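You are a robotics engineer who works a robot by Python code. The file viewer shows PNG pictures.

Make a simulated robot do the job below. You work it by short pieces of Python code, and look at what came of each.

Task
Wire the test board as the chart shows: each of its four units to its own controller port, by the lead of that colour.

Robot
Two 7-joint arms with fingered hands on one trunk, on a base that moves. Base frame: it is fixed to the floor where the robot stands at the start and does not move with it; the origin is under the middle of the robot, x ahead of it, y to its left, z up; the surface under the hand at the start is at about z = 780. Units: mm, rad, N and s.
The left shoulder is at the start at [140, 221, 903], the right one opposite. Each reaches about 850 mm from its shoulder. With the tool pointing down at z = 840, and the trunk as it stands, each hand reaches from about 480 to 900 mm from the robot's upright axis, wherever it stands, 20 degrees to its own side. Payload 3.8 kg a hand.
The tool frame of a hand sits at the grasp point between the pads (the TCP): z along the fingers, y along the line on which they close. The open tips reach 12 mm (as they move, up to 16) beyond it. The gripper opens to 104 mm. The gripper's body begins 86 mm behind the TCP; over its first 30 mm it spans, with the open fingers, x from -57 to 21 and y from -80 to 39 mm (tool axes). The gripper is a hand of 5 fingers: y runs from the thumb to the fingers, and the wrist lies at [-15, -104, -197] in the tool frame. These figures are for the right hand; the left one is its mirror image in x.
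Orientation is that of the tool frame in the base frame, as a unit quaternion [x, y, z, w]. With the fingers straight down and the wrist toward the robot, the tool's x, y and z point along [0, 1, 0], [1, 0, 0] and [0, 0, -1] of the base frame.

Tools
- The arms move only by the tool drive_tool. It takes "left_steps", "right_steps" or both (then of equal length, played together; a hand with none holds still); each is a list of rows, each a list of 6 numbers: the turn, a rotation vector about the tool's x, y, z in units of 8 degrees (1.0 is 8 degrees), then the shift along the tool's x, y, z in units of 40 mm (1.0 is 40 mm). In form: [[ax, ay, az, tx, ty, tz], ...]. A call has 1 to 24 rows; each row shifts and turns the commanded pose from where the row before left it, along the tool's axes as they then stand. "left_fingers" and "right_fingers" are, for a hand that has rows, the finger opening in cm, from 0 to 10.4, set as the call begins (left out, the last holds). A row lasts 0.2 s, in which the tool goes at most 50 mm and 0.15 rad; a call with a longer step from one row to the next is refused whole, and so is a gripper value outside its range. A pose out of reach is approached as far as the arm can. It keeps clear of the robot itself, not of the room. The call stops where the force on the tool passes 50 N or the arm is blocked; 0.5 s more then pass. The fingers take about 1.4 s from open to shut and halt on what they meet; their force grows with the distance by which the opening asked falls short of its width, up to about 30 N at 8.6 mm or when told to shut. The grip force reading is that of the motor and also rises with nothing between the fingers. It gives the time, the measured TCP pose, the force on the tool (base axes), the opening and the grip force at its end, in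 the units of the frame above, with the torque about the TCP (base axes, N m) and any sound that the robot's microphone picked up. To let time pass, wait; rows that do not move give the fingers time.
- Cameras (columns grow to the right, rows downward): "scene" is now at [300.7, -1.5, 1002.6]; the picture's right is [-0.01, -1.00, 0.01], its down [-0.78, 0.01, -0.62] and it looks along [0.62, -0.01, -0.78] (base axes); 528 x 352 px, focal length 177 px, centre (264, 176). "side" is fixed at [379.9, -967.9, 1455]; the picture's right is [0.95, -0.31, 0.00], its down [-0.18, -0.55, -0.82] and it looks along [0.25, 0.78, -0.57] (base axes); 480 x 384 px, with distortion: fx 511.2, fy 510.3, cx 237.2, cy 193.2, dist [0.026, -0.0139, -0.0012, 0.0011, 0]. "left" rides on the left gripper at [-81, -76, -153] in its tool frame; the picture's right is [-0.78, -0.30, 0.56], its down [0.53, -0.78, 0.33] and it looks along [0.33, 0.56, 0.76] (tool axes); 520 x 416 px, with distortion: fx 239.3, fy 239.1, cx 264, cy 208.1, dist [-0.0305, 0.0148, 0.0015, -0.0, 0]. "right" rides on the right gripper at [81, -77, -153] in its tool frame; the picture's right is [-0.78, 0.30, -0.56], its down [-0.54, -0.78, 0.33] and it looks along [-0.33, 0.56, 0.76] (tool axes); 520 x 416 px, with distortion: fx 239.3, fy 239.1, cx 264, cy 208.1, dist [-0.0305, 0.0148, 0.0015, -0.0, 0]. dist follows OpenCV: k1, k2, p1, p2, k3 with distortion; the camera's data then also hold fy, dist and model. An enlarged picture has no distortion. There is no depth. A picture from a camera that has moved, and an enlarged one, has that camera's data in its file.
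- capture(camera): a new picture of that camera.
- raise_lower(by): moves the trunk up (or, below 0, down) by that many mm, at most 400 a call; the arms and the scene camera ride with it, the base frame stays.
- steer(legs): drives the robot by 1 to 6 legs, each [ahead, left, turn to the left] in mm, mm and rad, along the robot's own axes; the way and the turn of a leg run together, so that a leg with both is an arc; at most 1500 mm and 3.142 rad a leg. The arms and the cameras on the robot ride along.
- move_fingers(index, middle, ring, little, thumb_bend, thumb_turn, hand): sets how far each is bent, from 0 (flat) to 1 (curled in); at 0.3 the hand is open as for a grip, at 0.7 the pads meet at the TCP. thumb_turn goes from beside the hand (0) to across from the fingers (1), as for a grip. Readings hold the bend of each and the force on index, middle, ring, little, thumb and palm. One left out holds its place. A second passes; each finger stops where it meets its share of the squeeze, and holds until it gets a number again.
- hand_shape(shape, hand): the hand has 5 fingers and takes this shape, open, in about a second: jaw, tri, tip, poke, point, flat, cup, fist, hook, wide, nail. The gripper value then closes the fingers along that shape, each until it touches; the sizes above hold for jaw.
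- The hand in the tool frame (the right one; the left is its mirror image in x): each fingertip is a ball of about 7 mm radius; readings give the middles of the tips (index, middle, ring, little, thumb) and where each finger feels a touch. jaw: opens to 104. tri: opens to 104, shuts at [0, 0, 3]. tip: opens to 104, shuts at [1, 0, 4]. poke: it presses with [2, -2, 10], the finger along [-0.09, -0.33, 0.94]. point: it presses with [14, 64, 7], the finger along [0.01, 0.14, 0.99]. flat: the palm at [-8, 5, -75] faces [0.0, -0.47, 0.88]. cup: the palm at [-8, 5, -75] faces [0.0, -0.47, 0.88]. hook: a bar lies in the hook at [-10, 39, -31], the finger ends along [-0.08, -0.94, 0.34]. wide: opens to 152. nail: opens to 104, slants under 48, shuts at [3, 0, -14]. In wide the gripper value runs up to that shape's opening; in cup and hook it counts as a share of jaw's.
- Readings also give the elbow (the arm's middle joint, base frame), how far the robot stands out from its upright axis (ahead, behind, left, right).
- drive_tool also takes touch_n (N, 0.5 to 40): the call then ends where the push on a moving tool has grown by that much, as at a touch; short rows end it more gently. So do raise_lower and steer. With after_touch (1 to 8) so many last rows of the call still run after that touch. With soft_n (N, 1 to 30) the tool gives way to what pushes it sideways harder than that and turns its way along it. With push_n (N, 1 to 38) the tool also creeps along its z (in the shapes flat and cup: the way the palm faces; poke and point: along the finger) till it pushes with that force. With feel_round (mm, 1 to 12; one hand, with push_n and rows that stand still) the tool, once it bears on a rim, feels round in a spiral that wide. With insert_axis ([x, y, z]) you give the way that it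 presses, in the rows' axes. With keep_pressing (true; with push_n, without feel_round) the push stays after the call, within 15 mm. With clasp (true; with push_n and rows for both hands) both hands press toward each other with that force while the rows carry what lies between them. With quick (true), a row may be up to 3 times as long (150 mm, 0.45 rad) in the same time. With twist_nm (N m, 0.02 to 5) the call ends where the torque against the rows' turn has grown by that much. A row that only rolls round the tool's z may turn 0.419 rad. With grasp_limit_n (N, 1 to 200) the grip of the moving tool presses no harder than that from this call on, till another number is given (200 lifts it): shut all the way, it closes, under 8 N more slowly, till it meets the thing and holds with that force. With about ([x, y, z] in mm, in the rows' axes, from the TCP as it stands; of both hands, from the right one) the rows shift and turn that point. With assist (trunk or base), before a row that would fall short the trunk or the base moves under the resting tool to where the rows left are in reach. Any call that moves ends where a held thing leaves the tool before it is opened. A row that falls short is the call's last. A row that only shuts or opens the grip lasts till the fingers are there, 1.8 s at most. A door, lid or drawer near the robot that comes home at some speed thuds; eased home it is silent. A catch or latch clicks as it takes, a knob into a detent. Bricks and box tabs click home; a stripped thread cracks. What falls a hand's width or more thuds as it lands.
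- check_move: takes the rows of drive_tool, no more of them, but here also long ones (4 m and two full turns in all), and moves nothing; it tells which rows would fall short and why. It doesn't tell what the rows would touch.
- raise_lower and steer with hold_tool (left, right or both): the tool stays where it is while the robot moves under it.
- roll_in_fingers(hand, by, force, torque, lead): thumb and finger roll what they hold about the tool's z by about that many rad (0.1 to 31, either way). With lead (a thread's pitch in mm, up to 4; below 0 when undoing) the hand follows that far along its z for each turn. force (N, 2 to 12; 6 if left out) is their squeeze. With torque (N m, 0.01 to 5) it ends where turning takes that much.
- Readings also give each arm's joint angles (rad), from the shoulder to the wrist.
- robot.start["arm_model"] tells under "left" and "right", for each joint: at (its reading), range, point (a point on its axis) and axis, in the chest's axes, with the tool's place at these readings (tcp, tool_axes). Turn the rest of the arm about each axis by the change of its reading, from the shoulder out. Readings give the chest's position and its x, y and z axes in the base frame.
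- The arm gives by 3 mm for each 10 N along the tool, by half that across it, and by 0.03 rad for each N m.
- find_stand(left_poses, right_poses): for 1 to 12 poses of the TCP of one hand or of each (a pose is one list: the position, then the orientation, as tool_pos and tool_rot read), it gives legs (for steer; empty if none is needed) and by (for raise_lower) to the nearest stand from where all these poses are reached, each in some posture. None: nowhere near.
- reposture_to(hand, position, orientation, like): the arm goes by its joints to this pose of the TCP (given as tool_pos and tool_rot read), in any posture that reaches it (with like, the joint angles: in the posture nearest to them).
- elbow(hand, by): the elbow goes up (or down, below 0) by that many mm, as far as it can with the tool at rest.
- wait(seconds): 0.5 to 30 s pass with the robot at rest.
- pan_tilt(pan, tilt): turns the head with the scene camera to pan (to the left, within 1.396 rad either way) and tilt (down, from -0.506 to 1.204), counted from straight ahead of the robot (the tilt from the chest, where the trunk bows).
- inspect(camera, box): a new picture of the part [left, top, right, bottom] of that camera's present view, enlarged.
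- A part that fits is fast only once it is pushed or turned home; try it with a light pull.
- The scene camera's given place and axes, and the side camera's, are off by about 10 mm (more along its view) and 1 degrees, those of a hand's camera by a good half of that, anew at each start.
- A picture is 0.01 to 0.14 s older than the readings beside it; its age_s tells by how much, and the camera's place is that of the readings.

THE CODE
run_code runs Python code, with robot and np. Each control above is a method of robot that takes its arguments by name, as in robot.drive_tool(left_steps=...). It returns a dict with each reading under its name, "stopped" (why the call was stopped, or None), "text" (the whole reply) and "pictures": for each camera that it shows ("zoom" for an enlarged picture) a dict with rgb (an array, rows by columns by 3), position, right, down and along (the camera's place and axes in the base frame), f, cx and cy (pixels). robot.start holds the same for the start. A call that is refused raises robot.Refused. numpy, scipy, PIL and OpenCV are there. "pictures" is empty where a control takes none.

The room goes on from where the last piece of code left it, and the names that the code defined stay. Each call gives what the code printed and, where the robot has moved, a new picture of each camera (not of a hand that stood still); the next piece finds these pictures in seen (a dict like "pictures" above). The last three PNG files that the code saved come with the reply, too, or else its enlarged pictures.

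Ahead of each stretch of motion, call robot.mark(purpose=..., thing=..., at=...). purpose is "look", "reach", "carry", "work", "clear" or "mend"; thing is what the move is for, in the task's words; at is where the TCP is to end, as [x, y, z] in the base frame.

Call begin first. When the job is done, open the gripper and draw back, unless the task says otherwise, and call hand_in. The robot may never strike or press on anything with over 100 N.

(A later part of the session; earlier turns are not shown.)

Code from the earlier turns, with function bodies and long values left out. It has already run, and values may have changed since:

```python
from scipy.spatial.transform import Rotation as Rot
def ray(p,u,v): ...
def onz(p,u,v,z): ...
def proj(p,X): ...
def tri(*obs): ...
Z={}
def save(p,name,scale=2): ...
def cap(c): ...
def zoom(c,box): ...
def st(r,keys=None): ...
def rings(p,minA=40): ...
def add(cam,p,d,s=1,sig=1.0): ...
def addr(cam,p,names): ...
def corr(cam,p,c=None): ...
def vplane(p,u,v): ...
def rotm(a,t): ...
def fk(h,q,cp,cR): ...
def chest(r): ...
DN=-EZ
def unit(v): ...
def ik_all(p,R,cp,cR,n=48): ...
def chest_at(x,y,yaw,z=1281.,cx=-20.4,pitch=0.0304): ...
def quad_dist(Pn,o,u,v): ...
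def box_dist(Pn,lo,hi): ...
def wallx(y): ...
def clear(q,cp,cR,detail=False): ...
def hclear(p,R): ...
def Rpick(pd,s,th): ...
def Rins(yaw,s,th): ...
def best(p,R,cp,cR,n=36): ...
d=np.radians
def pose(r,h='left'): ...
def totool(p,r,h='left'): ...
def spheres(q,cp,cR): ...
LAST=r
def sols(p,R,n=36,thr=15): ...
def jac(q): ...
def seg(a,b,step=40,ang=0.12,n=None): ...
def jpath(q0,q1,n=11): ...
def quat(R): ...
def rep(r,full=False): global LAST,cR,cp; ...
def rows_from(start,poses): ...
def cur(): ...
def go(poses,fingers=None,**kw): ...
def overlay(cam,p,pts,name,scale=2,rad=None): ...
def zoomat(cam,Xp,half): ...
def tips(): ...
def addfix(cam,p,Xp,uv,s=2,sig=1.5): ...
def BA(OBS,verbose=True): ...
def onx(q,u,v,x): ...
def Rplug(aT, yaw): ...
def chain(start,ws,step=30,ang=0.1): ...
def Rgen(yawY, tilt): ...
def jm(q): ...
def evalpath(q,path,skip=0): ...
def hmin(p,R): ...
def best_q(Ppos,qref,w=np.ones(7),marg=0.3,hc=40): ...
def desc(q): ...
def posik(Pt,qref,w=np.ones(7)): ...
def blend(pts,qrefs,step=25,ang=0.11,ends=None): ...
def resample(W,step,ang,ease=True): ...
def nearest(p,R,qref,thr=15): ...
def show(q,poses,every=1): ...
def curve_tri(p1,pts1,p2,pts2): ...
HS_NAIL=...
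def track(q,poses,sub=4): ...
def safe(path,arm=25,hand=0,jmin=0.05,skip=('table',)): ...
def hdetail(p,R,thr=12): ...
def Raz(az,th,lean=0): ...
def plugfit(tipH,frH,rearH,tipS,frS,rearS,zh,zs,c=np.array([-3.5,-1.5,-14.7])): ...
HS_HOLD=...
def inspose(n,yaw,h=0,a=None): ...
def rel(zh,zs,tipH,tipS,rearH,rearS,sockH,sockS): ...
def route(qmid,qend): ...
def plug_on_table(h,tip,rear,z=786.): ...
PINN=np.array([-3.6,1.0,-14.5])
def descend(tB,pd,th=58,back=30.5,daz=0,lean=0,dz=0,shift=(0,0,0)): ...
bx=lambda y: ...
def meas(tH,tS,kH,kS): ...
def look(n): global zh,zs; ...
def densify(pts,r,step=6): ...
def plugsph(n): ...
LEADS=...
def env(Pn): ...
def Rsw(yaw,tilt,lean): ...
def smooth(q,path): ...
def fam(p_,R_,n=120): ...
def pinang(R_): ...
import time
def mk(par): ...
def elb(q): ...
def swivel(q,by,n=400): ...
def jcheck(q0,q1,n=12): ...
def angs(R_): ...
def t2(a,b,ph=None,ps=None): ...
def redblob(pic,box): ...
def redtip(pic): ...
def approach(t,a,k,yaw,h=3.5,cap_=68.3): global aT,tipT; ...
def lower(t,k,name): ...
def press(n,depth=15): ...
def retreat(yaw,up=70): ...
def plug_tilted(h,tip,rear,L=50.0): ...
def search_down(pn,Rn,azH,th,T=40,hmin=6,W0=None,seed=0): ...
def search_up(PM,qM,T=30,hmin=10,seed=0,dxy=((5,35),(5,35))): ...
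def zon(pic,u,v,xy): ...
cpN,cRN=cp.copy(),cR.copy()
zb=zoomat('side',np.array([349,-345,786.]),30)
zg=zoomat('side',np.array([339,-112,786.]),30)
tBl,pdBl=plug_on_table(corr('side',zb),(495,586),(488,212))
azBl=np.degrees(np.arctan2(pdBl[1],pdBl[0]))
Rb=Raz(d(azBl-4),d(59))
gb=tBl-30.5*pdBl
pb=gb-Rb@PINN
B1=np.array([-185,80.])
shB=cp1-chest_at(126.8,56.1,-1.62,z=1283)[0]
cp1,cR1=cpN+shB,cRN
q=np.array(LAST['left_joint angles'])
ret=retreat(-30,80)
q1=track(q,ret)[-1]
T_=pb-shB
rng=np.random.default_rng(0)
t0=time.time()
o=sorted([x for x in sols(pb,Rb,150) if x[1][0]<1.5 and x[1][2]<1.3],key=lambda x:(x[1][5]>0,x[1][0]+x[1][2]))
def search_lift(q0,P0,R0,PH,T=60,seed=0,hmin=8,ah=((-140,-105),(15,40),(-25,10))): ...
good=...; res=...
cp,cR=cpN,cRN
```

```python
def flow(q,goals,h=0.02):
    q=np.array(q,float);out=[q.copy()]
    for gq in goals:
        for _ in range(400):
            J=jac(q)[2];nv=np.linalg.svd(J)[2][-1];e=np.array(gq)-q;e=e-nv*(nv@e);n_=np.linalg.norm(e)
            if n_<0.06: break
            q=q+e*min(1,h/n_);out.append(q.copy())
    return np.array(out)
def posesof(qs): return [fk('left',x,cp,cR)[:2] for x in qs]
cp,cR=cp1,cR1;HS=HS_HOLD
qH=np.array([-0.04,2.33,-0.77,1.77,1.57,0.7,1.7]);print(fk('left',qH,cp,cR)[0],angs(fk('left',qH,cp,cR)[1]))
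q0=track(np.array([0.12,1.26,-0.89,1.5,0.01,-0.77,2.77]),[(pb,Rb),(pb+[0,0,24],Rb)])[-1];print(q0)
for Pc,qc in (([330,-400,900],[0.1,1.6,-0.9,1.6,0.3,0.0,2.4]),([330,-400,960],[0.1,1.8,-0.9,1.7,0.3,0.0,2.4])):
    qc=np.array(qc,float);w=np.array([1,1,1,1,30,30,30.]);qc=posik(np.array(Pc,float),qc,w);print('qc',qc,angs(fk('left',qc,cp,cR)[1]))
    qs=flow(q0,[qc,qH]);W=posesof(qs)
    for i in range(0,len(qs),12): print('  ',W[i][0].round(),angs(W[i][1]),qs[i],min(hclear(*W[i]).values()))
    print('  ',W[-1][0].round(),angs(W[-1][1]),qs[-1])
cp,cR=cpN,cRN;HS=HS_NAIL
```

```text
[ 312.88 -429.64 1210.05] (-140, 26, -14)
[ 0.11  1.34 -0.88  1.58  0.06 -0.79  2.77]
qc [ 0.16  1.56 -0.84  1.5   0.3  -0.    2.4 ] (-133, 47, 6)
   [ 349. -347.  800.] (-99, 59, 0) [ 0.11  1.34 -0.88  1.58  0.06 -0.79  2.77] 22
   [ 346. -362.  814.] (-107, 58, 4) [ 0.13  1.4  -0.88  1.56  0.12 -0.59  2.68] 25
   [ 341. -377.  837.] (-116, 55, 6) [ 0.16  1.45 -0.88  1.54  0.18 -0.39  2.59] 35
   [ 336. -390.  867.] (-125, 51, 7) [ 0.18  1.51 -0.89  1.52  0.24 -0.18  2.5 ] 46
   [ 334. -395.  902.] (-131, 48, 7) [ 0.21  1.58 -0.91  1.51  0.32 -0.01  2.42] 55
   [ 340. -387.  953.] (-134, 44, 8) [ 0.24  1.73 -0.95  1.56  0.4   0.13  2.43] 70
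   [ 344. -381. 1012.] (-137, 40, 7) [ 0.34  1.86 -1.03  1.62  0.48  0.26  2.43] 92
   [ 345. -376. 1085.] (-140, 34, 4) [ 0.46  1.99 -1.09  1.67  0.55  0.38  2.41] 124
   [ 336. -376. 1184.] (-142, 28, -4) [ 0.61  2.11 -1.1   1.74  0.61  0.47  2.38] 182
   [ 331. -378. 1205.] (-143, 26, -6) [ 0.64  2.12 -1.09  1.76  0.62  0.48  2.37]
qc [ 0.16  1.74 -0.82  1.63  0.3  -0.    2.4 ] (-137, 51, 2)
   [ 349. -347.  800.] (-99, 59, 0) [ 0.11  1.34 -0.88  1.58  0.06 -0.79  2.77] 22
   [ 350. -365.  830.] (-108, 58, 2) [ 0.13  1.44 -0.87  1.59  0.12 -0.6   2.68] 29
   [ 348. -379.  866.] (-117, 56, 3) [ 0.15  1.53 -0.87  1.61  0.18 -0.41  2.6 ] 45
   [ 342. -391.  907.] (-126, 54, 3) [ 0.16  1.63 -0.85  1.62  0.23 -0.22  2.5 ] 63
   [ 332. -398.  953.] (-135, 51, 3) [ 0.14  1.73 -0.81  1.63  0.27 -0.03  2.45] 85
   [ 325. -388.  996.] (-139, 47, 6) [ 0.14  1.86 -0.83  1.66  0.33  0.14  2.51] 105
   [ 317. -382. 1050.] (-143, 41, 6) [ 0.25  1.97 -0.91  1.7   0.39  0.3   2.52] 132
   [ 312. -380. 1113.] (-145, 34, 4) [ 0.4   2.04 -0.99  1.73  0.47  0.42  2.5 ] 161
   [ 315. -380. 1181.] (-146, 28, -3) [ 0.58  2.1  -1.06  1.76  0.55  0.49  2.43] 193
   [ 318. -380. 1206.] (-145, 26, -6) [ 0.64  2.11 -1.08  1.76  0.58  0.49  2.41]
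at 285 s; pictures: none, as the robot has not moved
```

```python
HS=HS_NAIL;cp,cR=cpN,cRN
p,R=cur();q=np.array(LAST['left_joint angles']);ret=retreat(-30,80);q1=track(q,ret)[-1]
T_=np.array([650,-385,1095.]);RT=Raz(d(-142),d(42),d(2))
R1=ret[-1][1]@Rot.from_rotvec(Rot.from_matrix(ret[-1][1].T@RT).as_rotvec()*0.5).as_matrix()
path1=resample([ret[-1]]+chain(ret[-1],[([735,-215,1030],R1),(T_,RT)],step=12),36,0.135)
qs=show(q1,path1,2);qT=qs[-1]
cp,cR=cp1,cR1
qhov=track(np.array([0.1,1.4,-0.85,1.62,0.06,-0.8,2.75]),[(pb+[-4,0,45],Rb)],10)[-1];print('hov',qhov)
for Pc,qc in (([335,-395,930],[0.1,1.7,-0.85,1.6,0.5,0.0,2.2]),([335,-390,960],[0.1,1.8,-0.8,1.65,0.6,0.0,2.1])):
    qc=posik(np.array(Pc,float),np.array(qc,float),np.array([1,1,1,1,30,30,30.]))
    qs=flow(qT,[qc,qhov]);W=posesof(qs)
    for i in list(range(0,len(qs),12))+[-1]: print('  ',W[i][0].round(),angs(W[i][1]),qs[i],min(hclear(*W[i]).values()))
    print()
cp,cR=cpN,cRN
```

```text
0 [ 725. -130.  917.] [ 0.1   1.87 -1.72  1.98  1.95  1.35 -1.33] el [ 632.   22. 1341.] chart 92 hand chart 46 pin -178 -86 err 0.0
2 [ 727. -150.  943.] [ 0.12  2.04 -1.65  2.06  1.96  1.16 -1.06] el [ 619.   26. 1387.] chart 85 hand chart 26 pin -174 -73 err 0.0
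4 [ 730. -172.  972.] [ 0.14  2.19 -1.57  2.1   1.93  0.96 -0.7 ] el [ 600.   31. 1427.] chart 101 hand chart 24 pin -171 -59 err 0.0
6 [ 732. -193. 1001.] [ 0.16  2.3  -1.49  2.08  1.82  0.78 -0.27] el [ 582.   36. 1454.] chart 130 hand chart 17 pin -168 -44 err 0.0
8 [ 735. -215. 1030.] [ 0.14  2.37 -1.41  2.01  1.62  0.67  0.26] el [ 569.   33. 1471.] chart 162 hand chart 70 pin -164 -30 err 0.0
10 [ 714. -256. 1046.] [ 0.08  2.38 -1.27  1.97  1.51  0.6   0.7 ] el [ 566.   19. 1475.] wall 169 hand chart 104 pin -160 -16 err 0.0
12 [ 694. -297. 1062.] [-0.01  2.39 -1.14  1.9   1.41  0.6   1.14] el [ 563.   -3. 1475.] wall 165 hand chart 92 pin -156 -2 err 0.0
14 [ 673. -339. 1077.] [-0.11  2.38 -1.01  1.83  1.35  0.63  1.53] el [ 562.  -26. 1472.] wall 162 hand chart 85 pin -150 10 err 0.0
16 [ 655. -376. 1091.] [-0.19  2.37 -0.91  1.77  1.33  0.66  1.83] el [ 562.  -43. 1466.] wall 163 hand chart 84 pin -143 21 err 0.0
17 [ 650. -385. 1095.] [-0.21  2.36 -0.88  1.76  1.33  0.67  1.9 ] el [ 562.  -47. 1464.] wall 163 hand chart 84 pin -141 24 err 0.0
hov [ 0.09  1.4  -0.85  1.66  0.1  -0.82  2.76]
   [ 338. -361. 1095.] (-142, 42, 2) [-0.21  2.36 -0.88  1.76  1.33  0.67  1.9 ] 142
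   [ 352. -337. 1012.] (-139, 45, 9) [-0.37  2.24 -0.83  1.68  1.29  0.61  1.93] 94
   [ 363. -315.  943.] (-136, 48, 14) [-0.51  2.11 -0.74  1.6   1.27  0.52  1.92] 55
   [ 375. -274.  886.] (-125, 53, 20) [-0.63  2.07 -0.69  1.6   1.29  0.36  1.98] 31
   [ 385. -211.  835.] (-111, 59, 25) [-0.72  2.03 -0.66  1.62  1.35  0.16  2.02] 3
   [ 385. -184.  813.] (-104, 62, 25) [-0.66  1.94 -0.66  1.63  1.37 -0.02  1.96] -4
   [ 382. -181.  804.] (-102, 63, 25) [-0.53  1.86 -0.7   1.64  1.25 -0.14  2.02] -5
   [ 379. -184.  796.] (-101, 64, 23) [-0.45  1.8  -0.72  1.64  1.08 -0.23  2.13] -5
   [ 376. -193.  789.] (-101, 66, 21) [-0.39  1.74 -0.72  1.64  0.92 -0.32  2.24] -6
   [ 374. -209.  785.] (-100, 69, 18) [-0.34  1.68 -0.71  1.65  0.75 -0.42  2.36] -6
   [ 372. -233.  784.] (-100, 70, 14) [-0.29  1.61 -0.69  1.65  0.58 -0.51  2.48] -5
   [ 369. -264.  789.] (-100, 69, 9) [-0.25  1.54 -0.65  1.65  0.42 -0.62  2.58] 0
   [ 361. -302.  801.] (-99, 65, 4) [-0.21  1.45 -0.6   1.66  0.25 -0.73  2.65] 11
   [ 344. -341.  816.] (-100, 60, 1) [-0.14  1.35 -0.57  1.66  0.12 -0.82  2.67] 30

   [ 338. -361. 1095.] (-142, 42, 2) [-0.21  2.36 -0.88  1.76  1.33  0.67  1.9 ] 142
   [ 346. -338. 1009.] (-140, 48, 9) [-0.38  2.25 -0.81  1.7   1.3   0.57  1.89] 100
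   [ 356. -314.  944.] (-136, 53, 13) [-0.5   2.17 -0.73  1.66  1.3   0.44  1.87] 66
   [ 375. -251.  880.] (-121, 57, 22) [-0.64  2.13 -0.72  1.66  1.34  0.28  1.97] 31
   [ 386. -188.  831.] (-107, 62, 25) [-0.73  2.06 -0.68  1.66  1.4   0.09  2.  ] 4
   [ 384. -173.  815.] (-102, 63, 25) [-0.62  1.95 -0.7   1.66  1.38 -0.06  1.96] 0
   [ 381. -172.  807.] (-101, 64, 24) [-0.52  1.88 -0.73  1.66  1.23 -0.16  2.04] -2
   [ 378. -178.  798.] (-101, 66, 23) [-0.44  1.81 -0.74  1.66  1.06 -0.25  2.15] -3
   [ 376. -189.  791.] (-100, 67, 20) [-0.37  1.75 -0.74  1.66  0.9  -0.34  2.27] -4
   [ 374. -208.  786.] (-100, 69, 17) [-0.32  1.69 -0.73  1.66  0.73 -0.44  2.38] -5
   [ 372. -233.  786.] (-100, 70, 13) [-0.28  1.62 -0.7   1.66  0.56 -0.53  2.5 ] -4
   [ 368. -266.  791.] (-100, 69, 8) [-0.24  1.54 -0.66  1.66  0.4  -0.64  2.59] 1
   [ 360. -307.  804.] (-99, 64, 4) [-0.19  1.44 -0.61  1.66  0.23 -0.75  2.66] 13
   [ 346. -338.  815.] (-99, 60, 1) [-0.14  1.36 -0.59  1.66  0.13 -0.81  2.68] 28
at 285 s; pictures: none, as the robot has not moved
```

```python
cp,cR=cp1,cR1
Ph_=pb+[-8,-6,95];qh2=track(np.array([0.1,1.55,-0.85,1.75,0.1,-0.8,2.75]),[(Ph_,Raz(d(azBl-8),d(58)))],10)[-1];print(qh2)
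jcheck(qT,qh2,10)
cp,cR=cpN,cRN
```

```text
[ 0.1   1.56 -0.85  1.79  0.16 -0.78  2.77]
   [ 338. -361. 1095.] (-141, 24) hand chart 142 wall 443 arm 222 el [ 251.  -23. 1464.]
   [ 342. -346. 1054.] (-136, 21) hand chart 123 wall 447 arm 229 el [ 266.  -15. 1448.]
   [ 344. -332. 1016.] (-131, 17) hand chart 108 wall 448 arm 230 el [ 279.   -7. 1430.]
   [ 346. -320.  982.] (-127, 13) hand chart 95 wall 450 arm 222 el [ 291.    0. 1412.]
   [ 347. -312.  951.] (-123, 10) hand gusset 82 wall 452 arm 217 el [ 301.    6. 1392.]
   [ 348. -308.  924.] (-120, 6) hand chart 71 wall 455 arm 214 el [ 309.   11. 1371.]
   [ 349. -308.  902.] (-117, 4) hand chart 61 wall 460 arm 214 el [ 316.   15. 1349.]
   [ 348. -313.  886.] (-114, 3) hand chart 54 wall 465 arm 216 el [ 321.   17. 1327.]
   [ 347. -323.  874.] (-110, 3) hand chart 51 wall 472 arm 220 el [ 323.   18. 1304.]
   [ 345. -336.  869.] (-107, 5) hand chart 52 wall 475 arm 227 el [ 324.   18. 1281.]
   [ 341. -353.  871.] (-104, 8) hand chart 58 wall 481 arm 235 el [ 323.   16. 1259.]
at 285 s; pictures: none, as the robot has not moved
```

```python
p,R=cur();ret=retreat(-30,80)
robot.mark(purpose='clear',thing='red plug in the CELLS socket',at=[float(v) for v in ret[-1][0]])
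path1=resample([ret[-1]]+chain(ret[-1],[([762,-195,1035],R1),(T_,RT)],step=12),38,0.135)
rr=resample([(p,R)]+ret,20,0.1)
safe(rr+path1,hand=-1);print(min(hclear(*w)['chart'] for w in rr+path1),min(hclear(*w)['wall'] for w in path1))
r=go([(p+[0,0,-1.0],R)]*2,fingers=2.4)
r=go(rr)
save(zoom('side',[230,130,400,300]),'/tmp/b.png');save(zoom('left',[240,130,480,330]),'/tmp/a.png');Z['leadS']=zoom('side',[230,130,400,300]);Z['leadH']=zoom('left',[240,130,480,330])
```

```text
check: rows 24 arm 89 hand 13 jm 0.16 err 0.0 q_end [-0.25  2.39 -0.88  1.76  1.37  0.7   1.89]
24 85
t 286.7 stop None | p [ 721.5 -129.2  830.2] F [-0.3, 0.8, -0.4] w 23.8 g 0.1 ff [0.1, 0.0, 0.0, 0.0, 0.0, 0.1]
   q [ 0.1   1.55 -1.74  1.68  2.    1.4  -1.39] el [635.5, 15.9, 1248.5] chart 87 hand board 5 chest [ 125.    77.7 1283.4]
    {"left joints allow a turn about the tool's z of": [1.222, -4.189]}
t 288.4 stop None | p [ 723.9 -124.3  909.3] F [-0.4, -0.8, 0.1] w 23.7 g 0.0 ff [0.1, 0.0, 0.1, 0.0, 0.1, 0.0]
   q [ 0.08  1.83 -1.73  1.94  1.95  1.39 -1.38] el [633.5, 20.0, 1325.9] chart 98 hand chart 51 chest [ 124.9   77.7 1283.4]
    {"left joints allow a turn about the tool's z of": [1.396, -1.047]}
at 288 s; pictures: scene, left, side, b.png, a.png
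```

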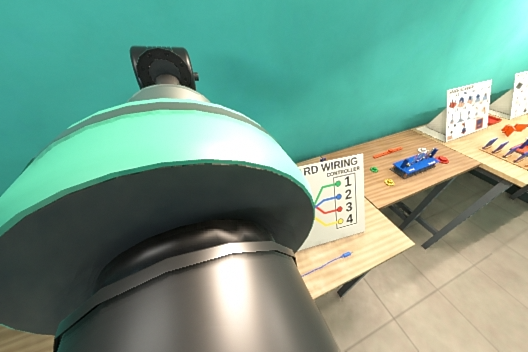

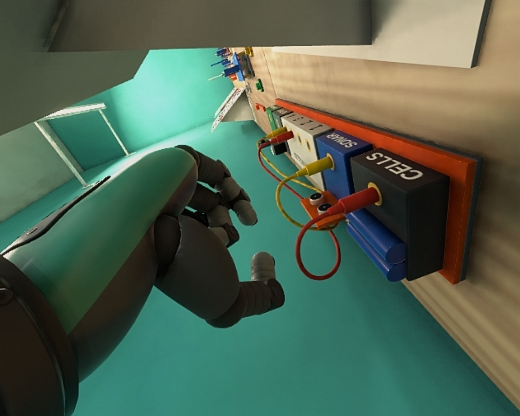

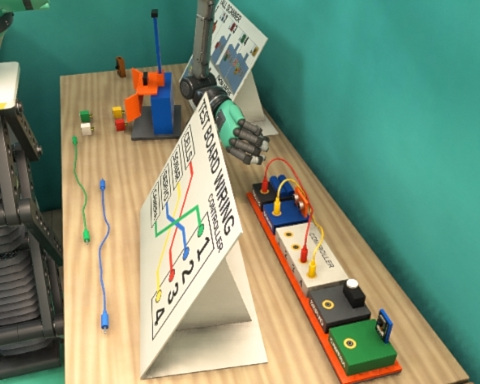

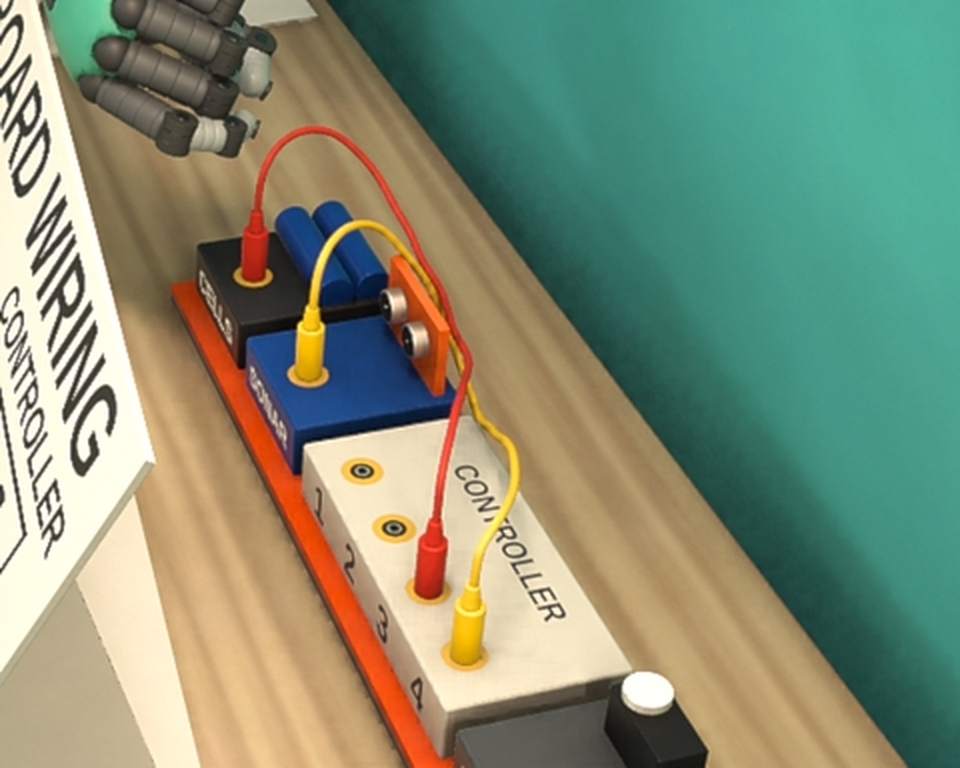

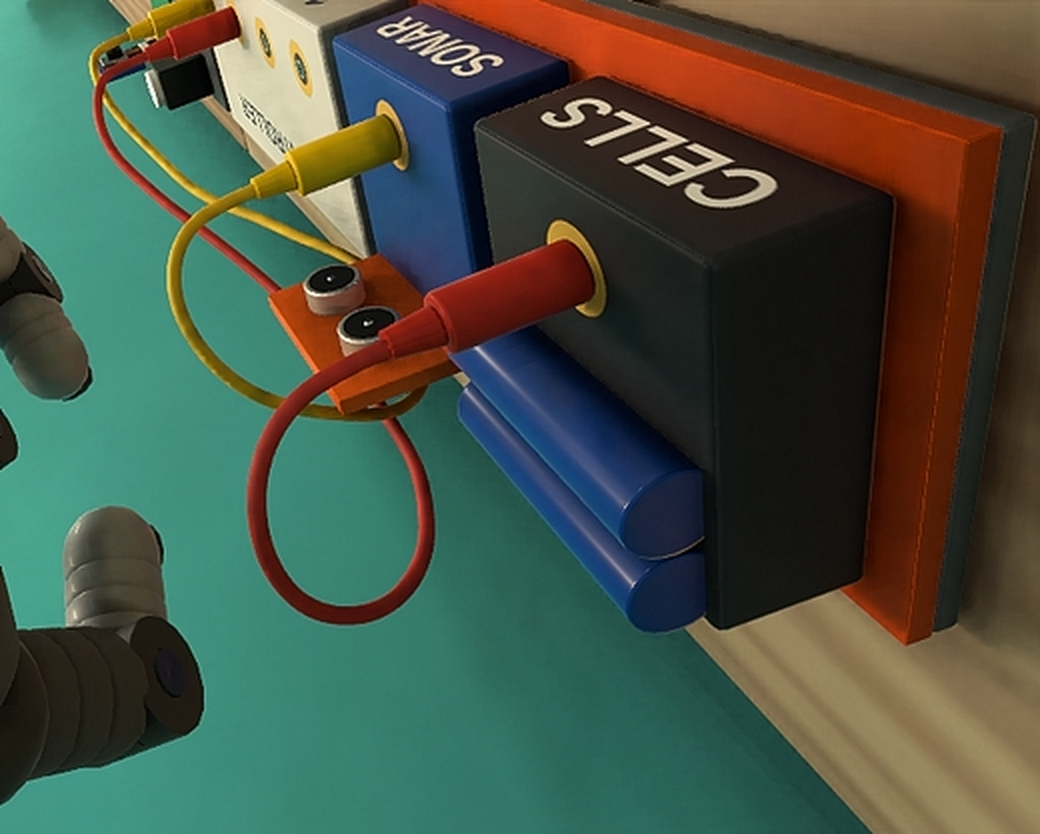

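```python
h=corr('left',Z['leadH']);s=corr('side',Z['leadS'])
def ctri(h,ph,s,ps):
    ps=np.array(ps,float);tt=np.linspace(0,len(ps)-1,200);dense=np.c_[np.interp(tt,np.arange(len(ps)),ps[:,0]),np.interp(tt,np.arange(len(ps)),ps[:,1])];o=[]
    for u,v in ph:
        x,e=min([tri((h,u/2,v/2),(s,a/2,b/2)) for a,b in dense],key=lambda t:t[1][0]);o.append(x);print('  ',x,e)
    return o
print('red');r1=ctri(h,[(143,57),(108,78),(100,115),(125,165),(165,203),(205,235),(245,265),(275,288)],s,[(434,523),(440,490),(449,440),(460,395),(468,370),(462,345),(447,305)])
r2=ctri(h,[(383,348),(310,390),(265,450),(257,520),(285,590),(345,615),(400,595),(427,530)],s,[(257,212),(262,175),(282,145),(315,130),(350,143),(380,178),(405,222)])
print('yellow');y1=ctri(h,[(130,36),(97,55),(110,110),(150,150),(200,193),(260,220),(340,255)],s,[(473,587),(482,550),(505,510),(516,475),(505,442),(478,415),(462,365)])
```

```text
red
   [ 706.91 -344.91  856.41] [0.0, 0.0]
   [ 709.14 -343.04  871.47] [0.0, 0.0]
   [ 717.64 -330.06  879.48] [0.1, 0.1]
   [ 731.69 -308.34  878.07] [0.1, 0.1]
   [ 743.29 -289.7   870.55] [0.1, 0.1]
   [ 752.91 -274.06  862.7 ] [0.0, 0.0]
   [ 760.45 -257.54  855.36] [0.0, 0.0]
   [ 765.59 -245.32  850.3 ] [0.0, 0.0]
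   [ 718.28 -120.17  856.39] [0.1, 0.1]
   [ 720.25 -118.75  871.06] [0.0, 0.0]
   [ 727.61 -117.11  881.91] [0.1, 0.1]
   [ 739.99 -114.97  887.52] [0.0, 0.0]
   [ 750.96 -108.43  886.47] [1.0, 1.0]
   [753.49 -99.63 879.5 ] [0.0, 0.0]
   [745.72 -92.05 871.07] [0.0, 0.0]
   [ 782.76 -142.67  850.3 ] [0.0, 0.0]
yellow
   [ 705.7  -383.08  854.68] [0.0, 0.0]
   [ 708.1  -382.77  870.01] [0.1, 0.1]
   [ 726.51 -364.79  873.43] [0.0, 0.0]
   [ 741.09 -343.3   865.12] [0.0, 0.0]
   [ 749.97 -304.04  856.42] [0.0, 0.0]
   [ 757.31 -279.73  842.76] [0.1, 0.1]
   [ 768.83 -257.1   825.08] [0.1, 0.1]
at 288 s; pictures: none, as the robot has not moved
```

```python
LEADS['red']=np.r_[plugsph('p3'),plugsph('CELLS'),densify([(705,-348,857),(707,-345,871),(716,-332,879),(730,-310,878),(742,-291,870),(752,-275,862),(760,-258,855),(766,-245,850),(780,-190,845),(783,-143,852),(770,-118,874),(751,-112,886),(739,-116,887),(726,-118,882),(718,-120,871),(716,-122,857)],2)]
LEADS['yellow']=np.r_[plugsph('p4'),plugsph('SONAR'),densify([(703,-385,857),(706,-385,871),(724,-367,874),(740,-345,866),(750,-306,856),(757,-281,843),(769,-258,826),(783,-225,825),(782,-198,850),(765,-192,876),(749,-191,885),(733,-194,886),(721,-198,881),(715,-201,870),(713,-201,857)],2)]
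p,R=cur()
path1=resample([(p,R)]+chain((p,R),[([765,-195,1035],R1),(T_,RT)],step=12),38,0.135);safe(path1,hand=15)
robot.mark(purpose='reach',thing='blue lead, right plug',at=[float(v) for v in pb])
r=go(path1)
x0,y0,hd=LAST['robot x, y, heading'];dv=B1-[x0,y0];ahead=dv@[np.cos(hd),np.sin(hd)];left=dv@[-np.sin(hd),np.cos(hd)];print(ahead,left)
r=robot.steer(legs=[[float(ahead),float(left),0]]);rep(r);print(LAST['robot x, y, heading'],LAST['stands out'])
```

```text
check: rows 18 arm 91 hand 24 jm 0.16 err 0.0 q_end [-0.26  2.39 -0.88  1.76  1.38  0.7   1.89]
t 292.4 stop None | p [ 649.7 -386.8 1096.2] F [-0.4, 0.2, 1.1] w 23.7 g 0.0 ff [0.0, 0.0, 0.1, 0.0, 0.1, 0.0]
   q [-0.21  2.36 -0.88  1.75  1.33  0.66  1.9 ] el [559.5, -47.0, 1464.1] wall 164 hand chart 85 chest [ 123.8   79.  1284. ]
    {"left joints allow a turn about the tool's z of": [1.396, -0.524]}
-8.735317144801249 -312.6079721222409
t 295.3 stop None | p [ 330.3 -362.3 1095.8] F [0.0, -0.3, -0.2] w 23.7 g 0.1 ff [0.0, 0.0, 0.0, 0.0, 0.0, 0.1]
   q [-0.21  2.36 -0.88  1.75  1.32  0.67  1.91] el [243.7, -23.7, 1466.3] self 222 hand chart 149 chest [-192.8  102.2 1283.6]
[-194.8, 82.0, -1.625] [525.0, 364.0, 654.0, 548.0]
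at 295 s; pictures: scene, right, left, side
```

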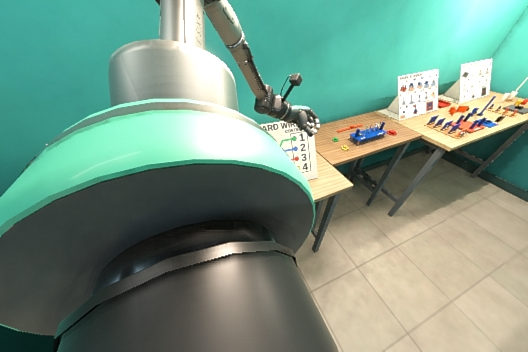

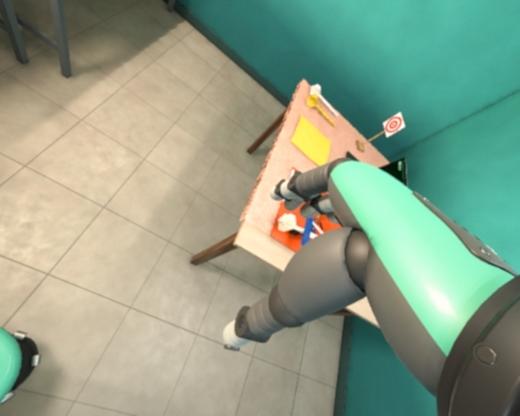

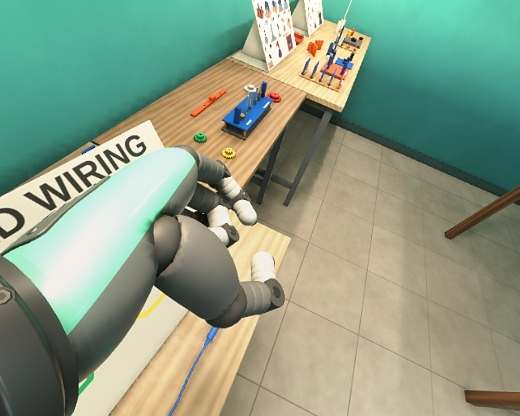

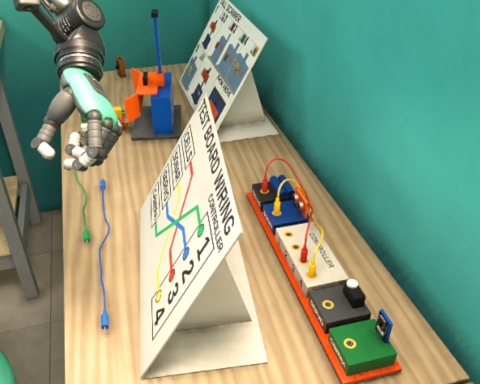

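```python
q=np.array(LAST['left_joint angles']);Rh_=Raz(d(azBl-8),d(58));Ph_=pb+[-8,-6,90]
qh2=track(np.array([0.1,1.55,-0.85,1.75,0.1,-0.8,2.75]),[(Ph_,Rh_)],10)[-1];print(qh2);jcheck(q,qh2,6)
r=robot.reposture_to(hand='left',position=[float(v) for v in Ph_],orientation=quat(Rh_),like=[float(v) for v in qh2]);rep(r)
zh=zoom('left',[180,180,380,340]);save(zh,'/tmp/a.png');zs=zoomat('side',np.array([360,-345,810.]),50);save(zs,'/tmp/b.png')
```

```text
[ 0.09  1.55 -0.85  1.76  0.15 -0.75  2.78]
   [ 332. -363. 1097.] (-142, 24) hand chart 148 wall 449 arm 222 el [ 244.  -24. 1464.]
   [ 339. -338. 1030.] (-133, 18) hand chart 117 wall 452 arm 234 el [ 268.  -10. 1437.]
   [ 344. -319.  972.] (-126, 12) hand chart 94 wall 453 arm 223 el [ 288.    1. 1405.]
   [ 347. -310.  925.] (-120, 7) hand chart 73 wall 457 arm 216 el [ 303.   10. 1370.]
   [ 348. -313.  890.] (-115, 3) hand chart 56 wall 464 arm 216 el [ 313.   15. 1333.]
   [ 347. -328.  869.] (-109, 4) hand chart 50 wall 473 arm 222 el [ 317.   16. 1295.]
   [ 341. -353.  866.] (-104, 8) hand chart 56 wall 481 arm 234 el [ 316.   14. 1257.]
t 297.6 stop None | p [ 340.5 -352.1  866.3] F [-0.3, 0.9, 0.3] w 23.7 g 0.1 ff [0.0, 0.0, 0.1, 0.0, 0.1, 0.0]
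   q [ 0.11  1.56 -0.87  1.77  0.15 -0.76  2.79] el [319.2, 14.5, 1256.3] chart 234 hand chart 56 chest [-191.8  102.6 1284.2]
at 298 s; pictures: scene, left, side, a.png, b.png
```

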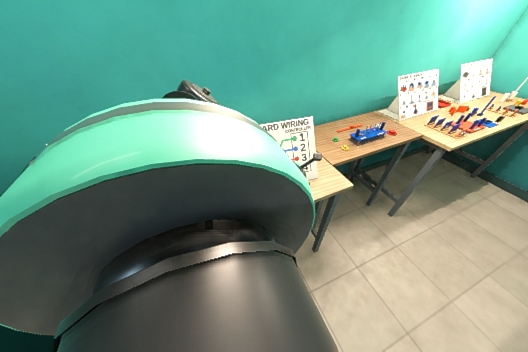

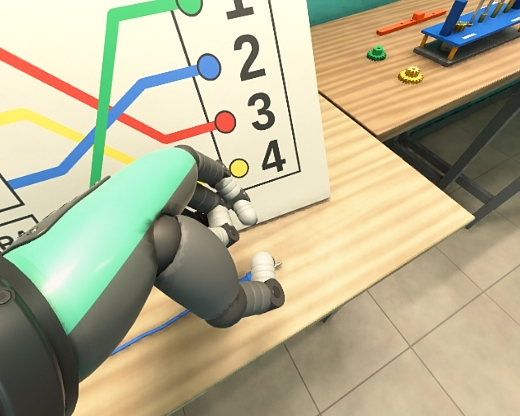

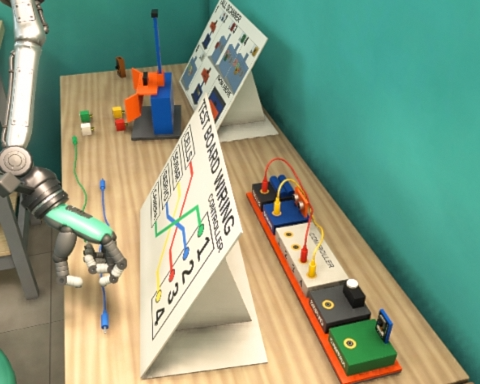

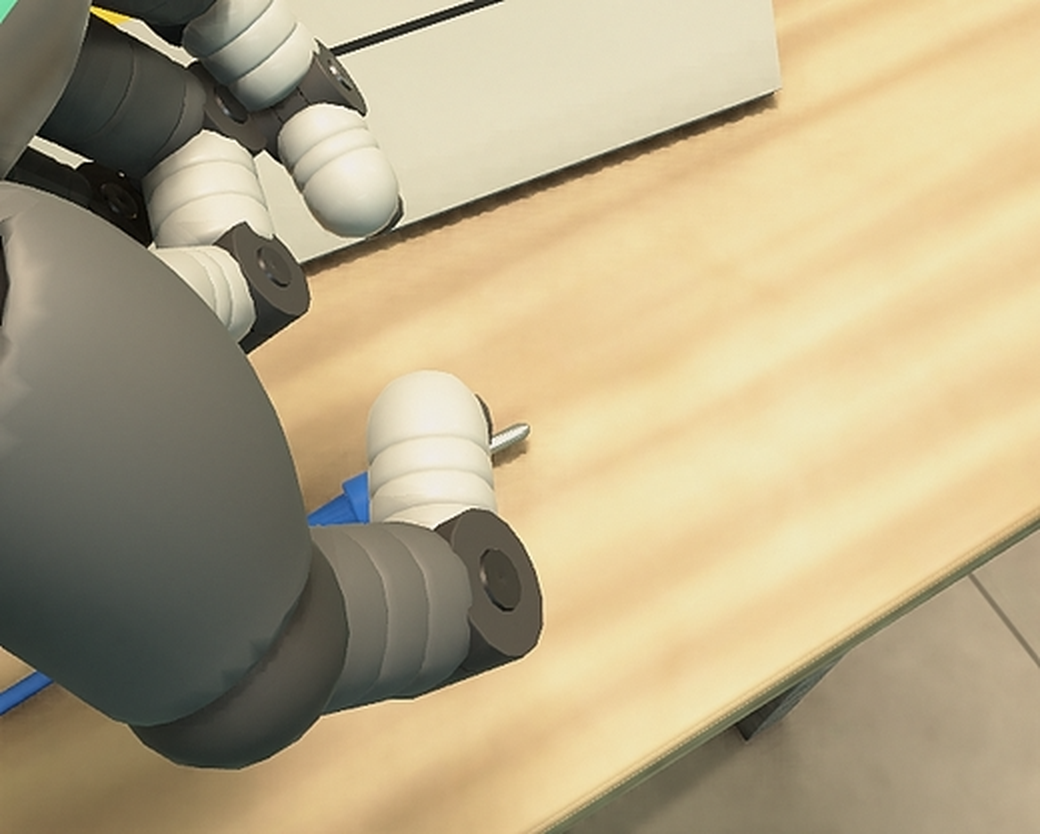

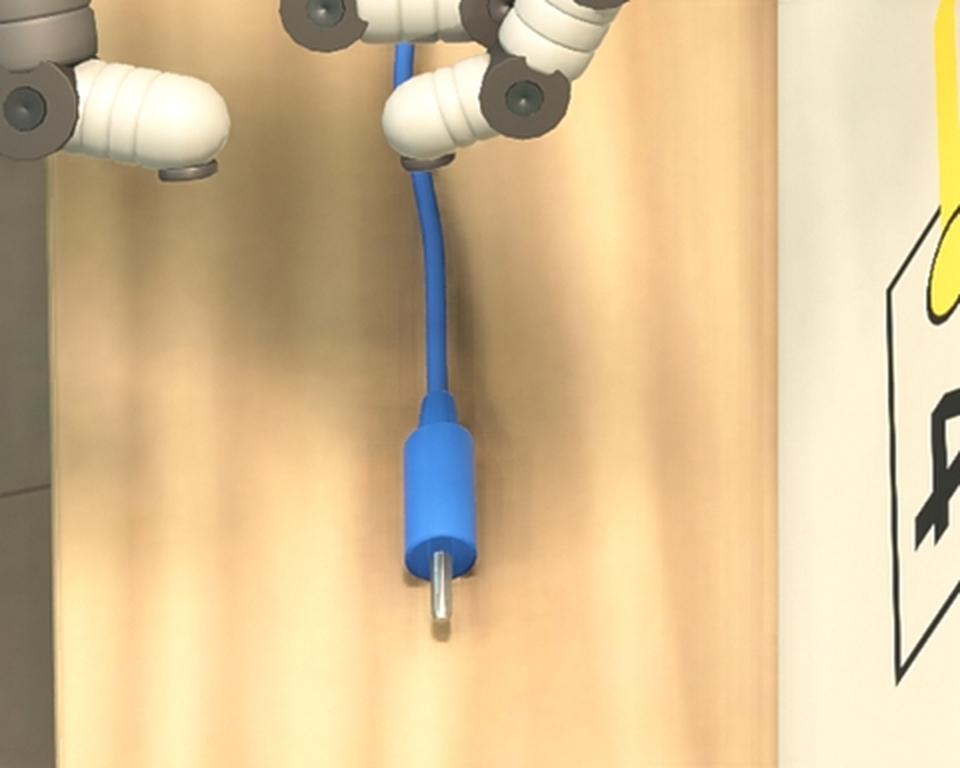

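```python
h=corr('left',zh);s=corr('side',zs)
print('tip hand',onz(h,529/2-.25,429/2-.25,786),'side',onz(s,442/2-.25,618/2-.25,786),t2((529,429),(442,618)))
print('chart edge',onz(h,778/2,90/2,783),onz(h,305/2,262/2,783),onz(s,778/2,500/2,783))
p,R=cur();print(tips())
for nm,u in (('thumb',(186,122)),('idx',(425,122))):
    print(nm,proj(s,tips()[nm])*2,u)
```

```text
tip hand [ 347.84 -372.9   786.  ] side [ 347.64 -372.4   786.  ] (array([ 347.68, -372.8 ,  786.46]), [0.0, 0.0])
chart edge [ 389.06 -472.23  783.  ] [ 409.23 -351.91  783.  ] [ 405.75 -362.26  783.  ]
{'idx': array([ 360.76, -351.73,  878.44]), 'mid': array([ 344.89, -319.17,  902.25]), 'ring': array([ 345.33, -301.19,  899.29]), 'lit': array([ 347.23, -288.84,  900.36]), 'thumb': array([ 322.3 , -341.87,  880.32])}
thumb [171.34 125.96] (186, 122)
idx [422.94 121.92] (425, 122)
at 298 s; pictures: none, as the robot has not moved
```

```python
tBl=np.array([347.7,-372.8,786.])
Rb=Raz(d(azBl-3),d(59));gb=tBl-30.7*pdBl;gb[2]=790;pb=gb-Rb@PINN
p,R=cur();path=resample([(p,R)]+chain((p,R),[(pb+[-3,0,45],Rb),(pb+[0,0,14],Rb)],step=6),16,0.06)
safe(path,hand=3);r=go(path)
p,R=cur();r=go(seg((p,R),(pb+[0,0,-4],Rb),step=3.5),touch_n=3);print(LAST['left_touch'],tips())
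zh=zoom('left',[200,150,360,290]);save(zh,'/tmp/a.png');zs=zoomat('side',np.array([360,-345,795.]),50);save(zs,'/tmp/b.png')
```

```text
check: rows 7 arm 169 hand 13 jm 0.22 err 0.0 q_end [ 0.12  1.31 -0.89  1.53  0.05 -0.78  2.78]
t 299.6 stop None | p [ 348.8 -346.   788.3] F [1.2, 0.1, 0.5] w 23.7 g 0.0 ff [0.1, 0.0, 0.0, 0.0, 0.1, 0.0]
   q [ 0.11  1.3  -0.88  1.53  0.05 -0.78  2.78] el [296.8, 11.8, 1188.2] table 168 hand chart 12 chest [-191.9  102.6 1284.2]
    {"left joints allow a turn about the tool's z of": [0.698, -2.269]}
t 301.3 stop stopped in row 5 (left hand): the force on the tool changed by as much as was asked; the commanded pose now lies on the row's line, as far along as the tool got | p [ 350.  -346.   775.8] F [-0.7, -0.5, 1.1] w 24.1 g 0.1 ff [0.7, 0.0, 0.1, 0.0, 0.3, 0.0]
   q [ 0.12  1.26 -0.88  1.48  0.02 -0.76  2.77] el [294.7, 8.8, 1172.6] table 154 hand table 2 chest [-192.   102.7 1284.2]
    {"left joints allow a turn about the tool's z of": [0.698, -2.443], 'stopped in row 5 (left hand)': "the force on the tool changed by as much as was asked; the commanded pose now lies on the row's line, as far along as the tool got"}
[[2.9, 22.9, -7.6], None, None, None, None] {'idx': array([ 369.12, -343.57,  789.26]), 'mid': array([ 351.61, -313.47,  812.35]), 'ring': array([ 350.62, -295.47,  809.71]), 'lit': array([ 351.52, -283.03,  811.  ]), 'thumb': array([ 330.99, -337.51,  789.91])}
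at 301 s; pictures: scene, left, side, a.png, b.png
```

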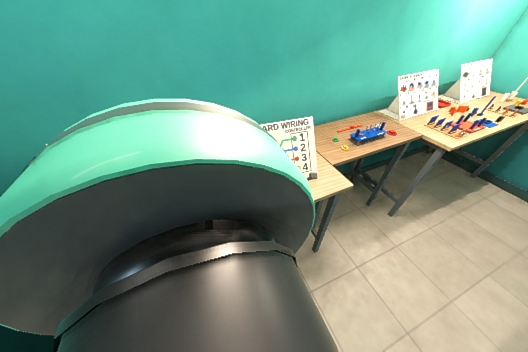

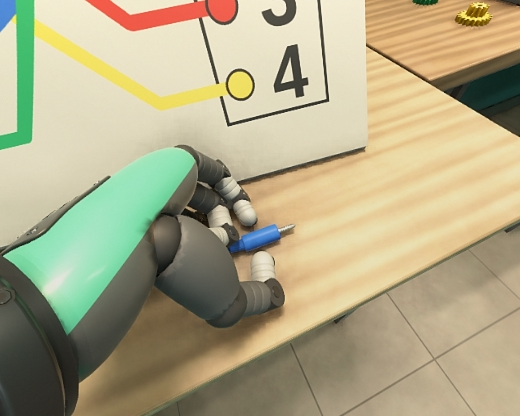

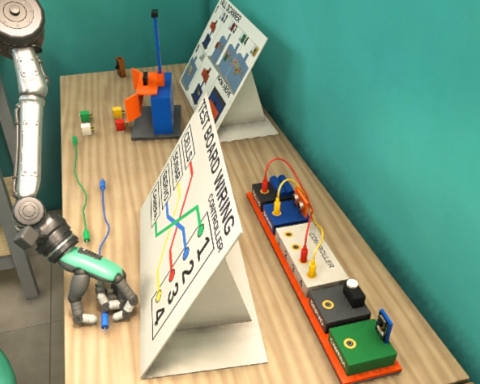

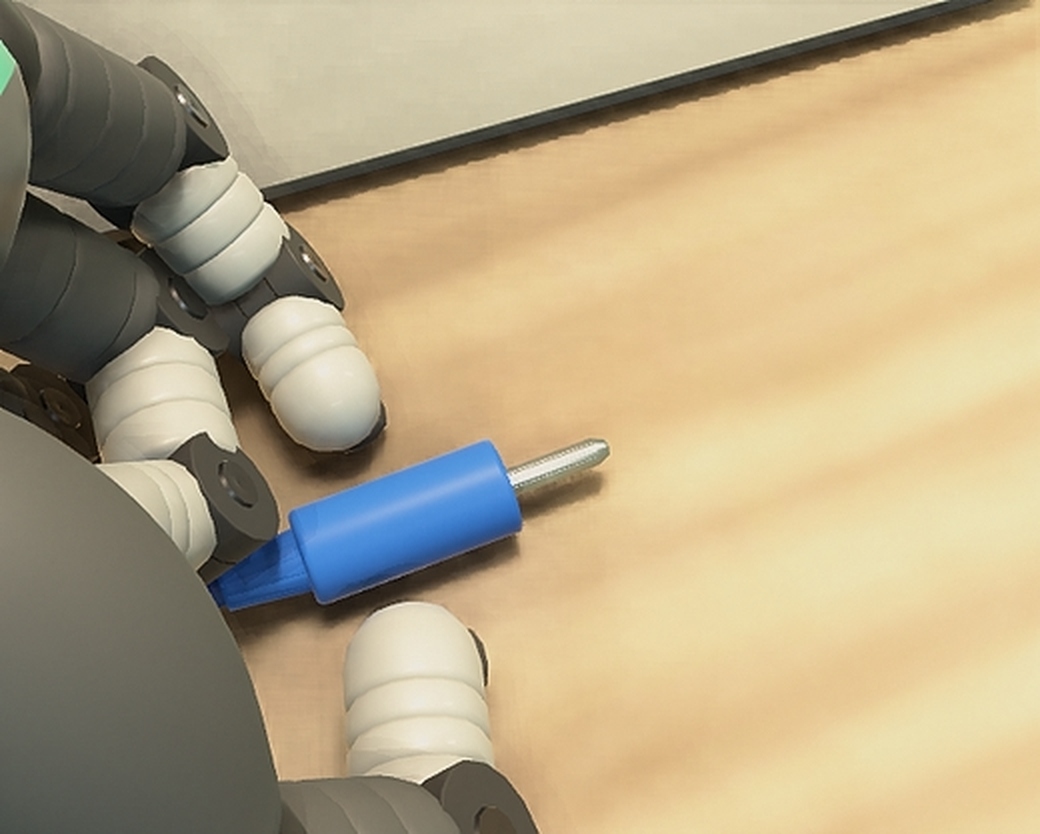

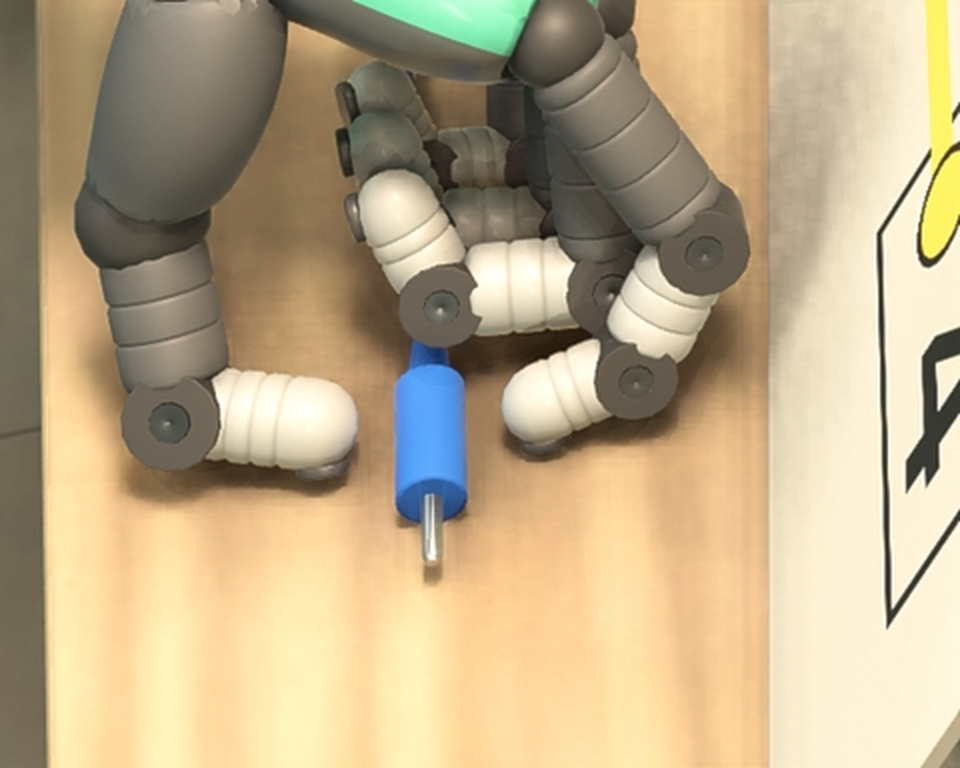

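```python
def pinch(thing,at):
    global HS
    p,R=cur()
    r=robot.drive_tool(left_steps=[[0]*6]*6,left_fingers=0,grasp_limit_n=8,push_n=3,insert_axis=list(R.T@DN));rep(r)
    save(zoom('left',[200,150,360,290]),'/tmp/c.png')
    p,R=cur()
    if LAST['left_gripper_width']>3.5 and LAST['left_finger_force']>2.5:
        HS=HS_HOLD;robot.mark(purpose='carry',thing=thing,at=at)
        r=go([(p+[0,0,8*k],R) for k in (1,2,3)])
    save(zoom('left',[200,150,360,290]),'/tmp/a.png')
pinch('blue lead, first plug, to the SERVO socket',[705.,-463.,873.])
```

```text
t 303.4 stop None | p [ 348.9 -347.8  774.7] F [1.2, -0.1, 2.3] w 6.4 g 8.2 ff [9.1, 0.1, 0.1, 0.0, 8.3, 0.1]
   q [ 0.12  1.25 -0.88  1.48  0.02 -0.76  2.78] el [296.3, 7.8, 1172.0] table 153 hand table 1 chest [-192.2  102.9 1284.2]
    {"left joints allow a turn about the tool's z of": [0.698, -2.443]}
t 304.4 stop None | p [ 347.8 -347.   797.5] F [0.6, 0.7, 0.0] w 6.0 g 3.5 ff [3.6, 0.1, 0.0, 0.0, 3.4, 0.1]
   q [ 0.1   1.32 -0.86  1.56  0.07 -0.79  2.77] el [302.5, 6.4, 1191.5] table 176 hand chart 22 chest [-191.9  102.7 1284.2]
    {"left joints allow a turn about the tool's z of": [0.698, -2.094]}
at 304 s; pictures: scene, left, side, c.png, a.png
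```

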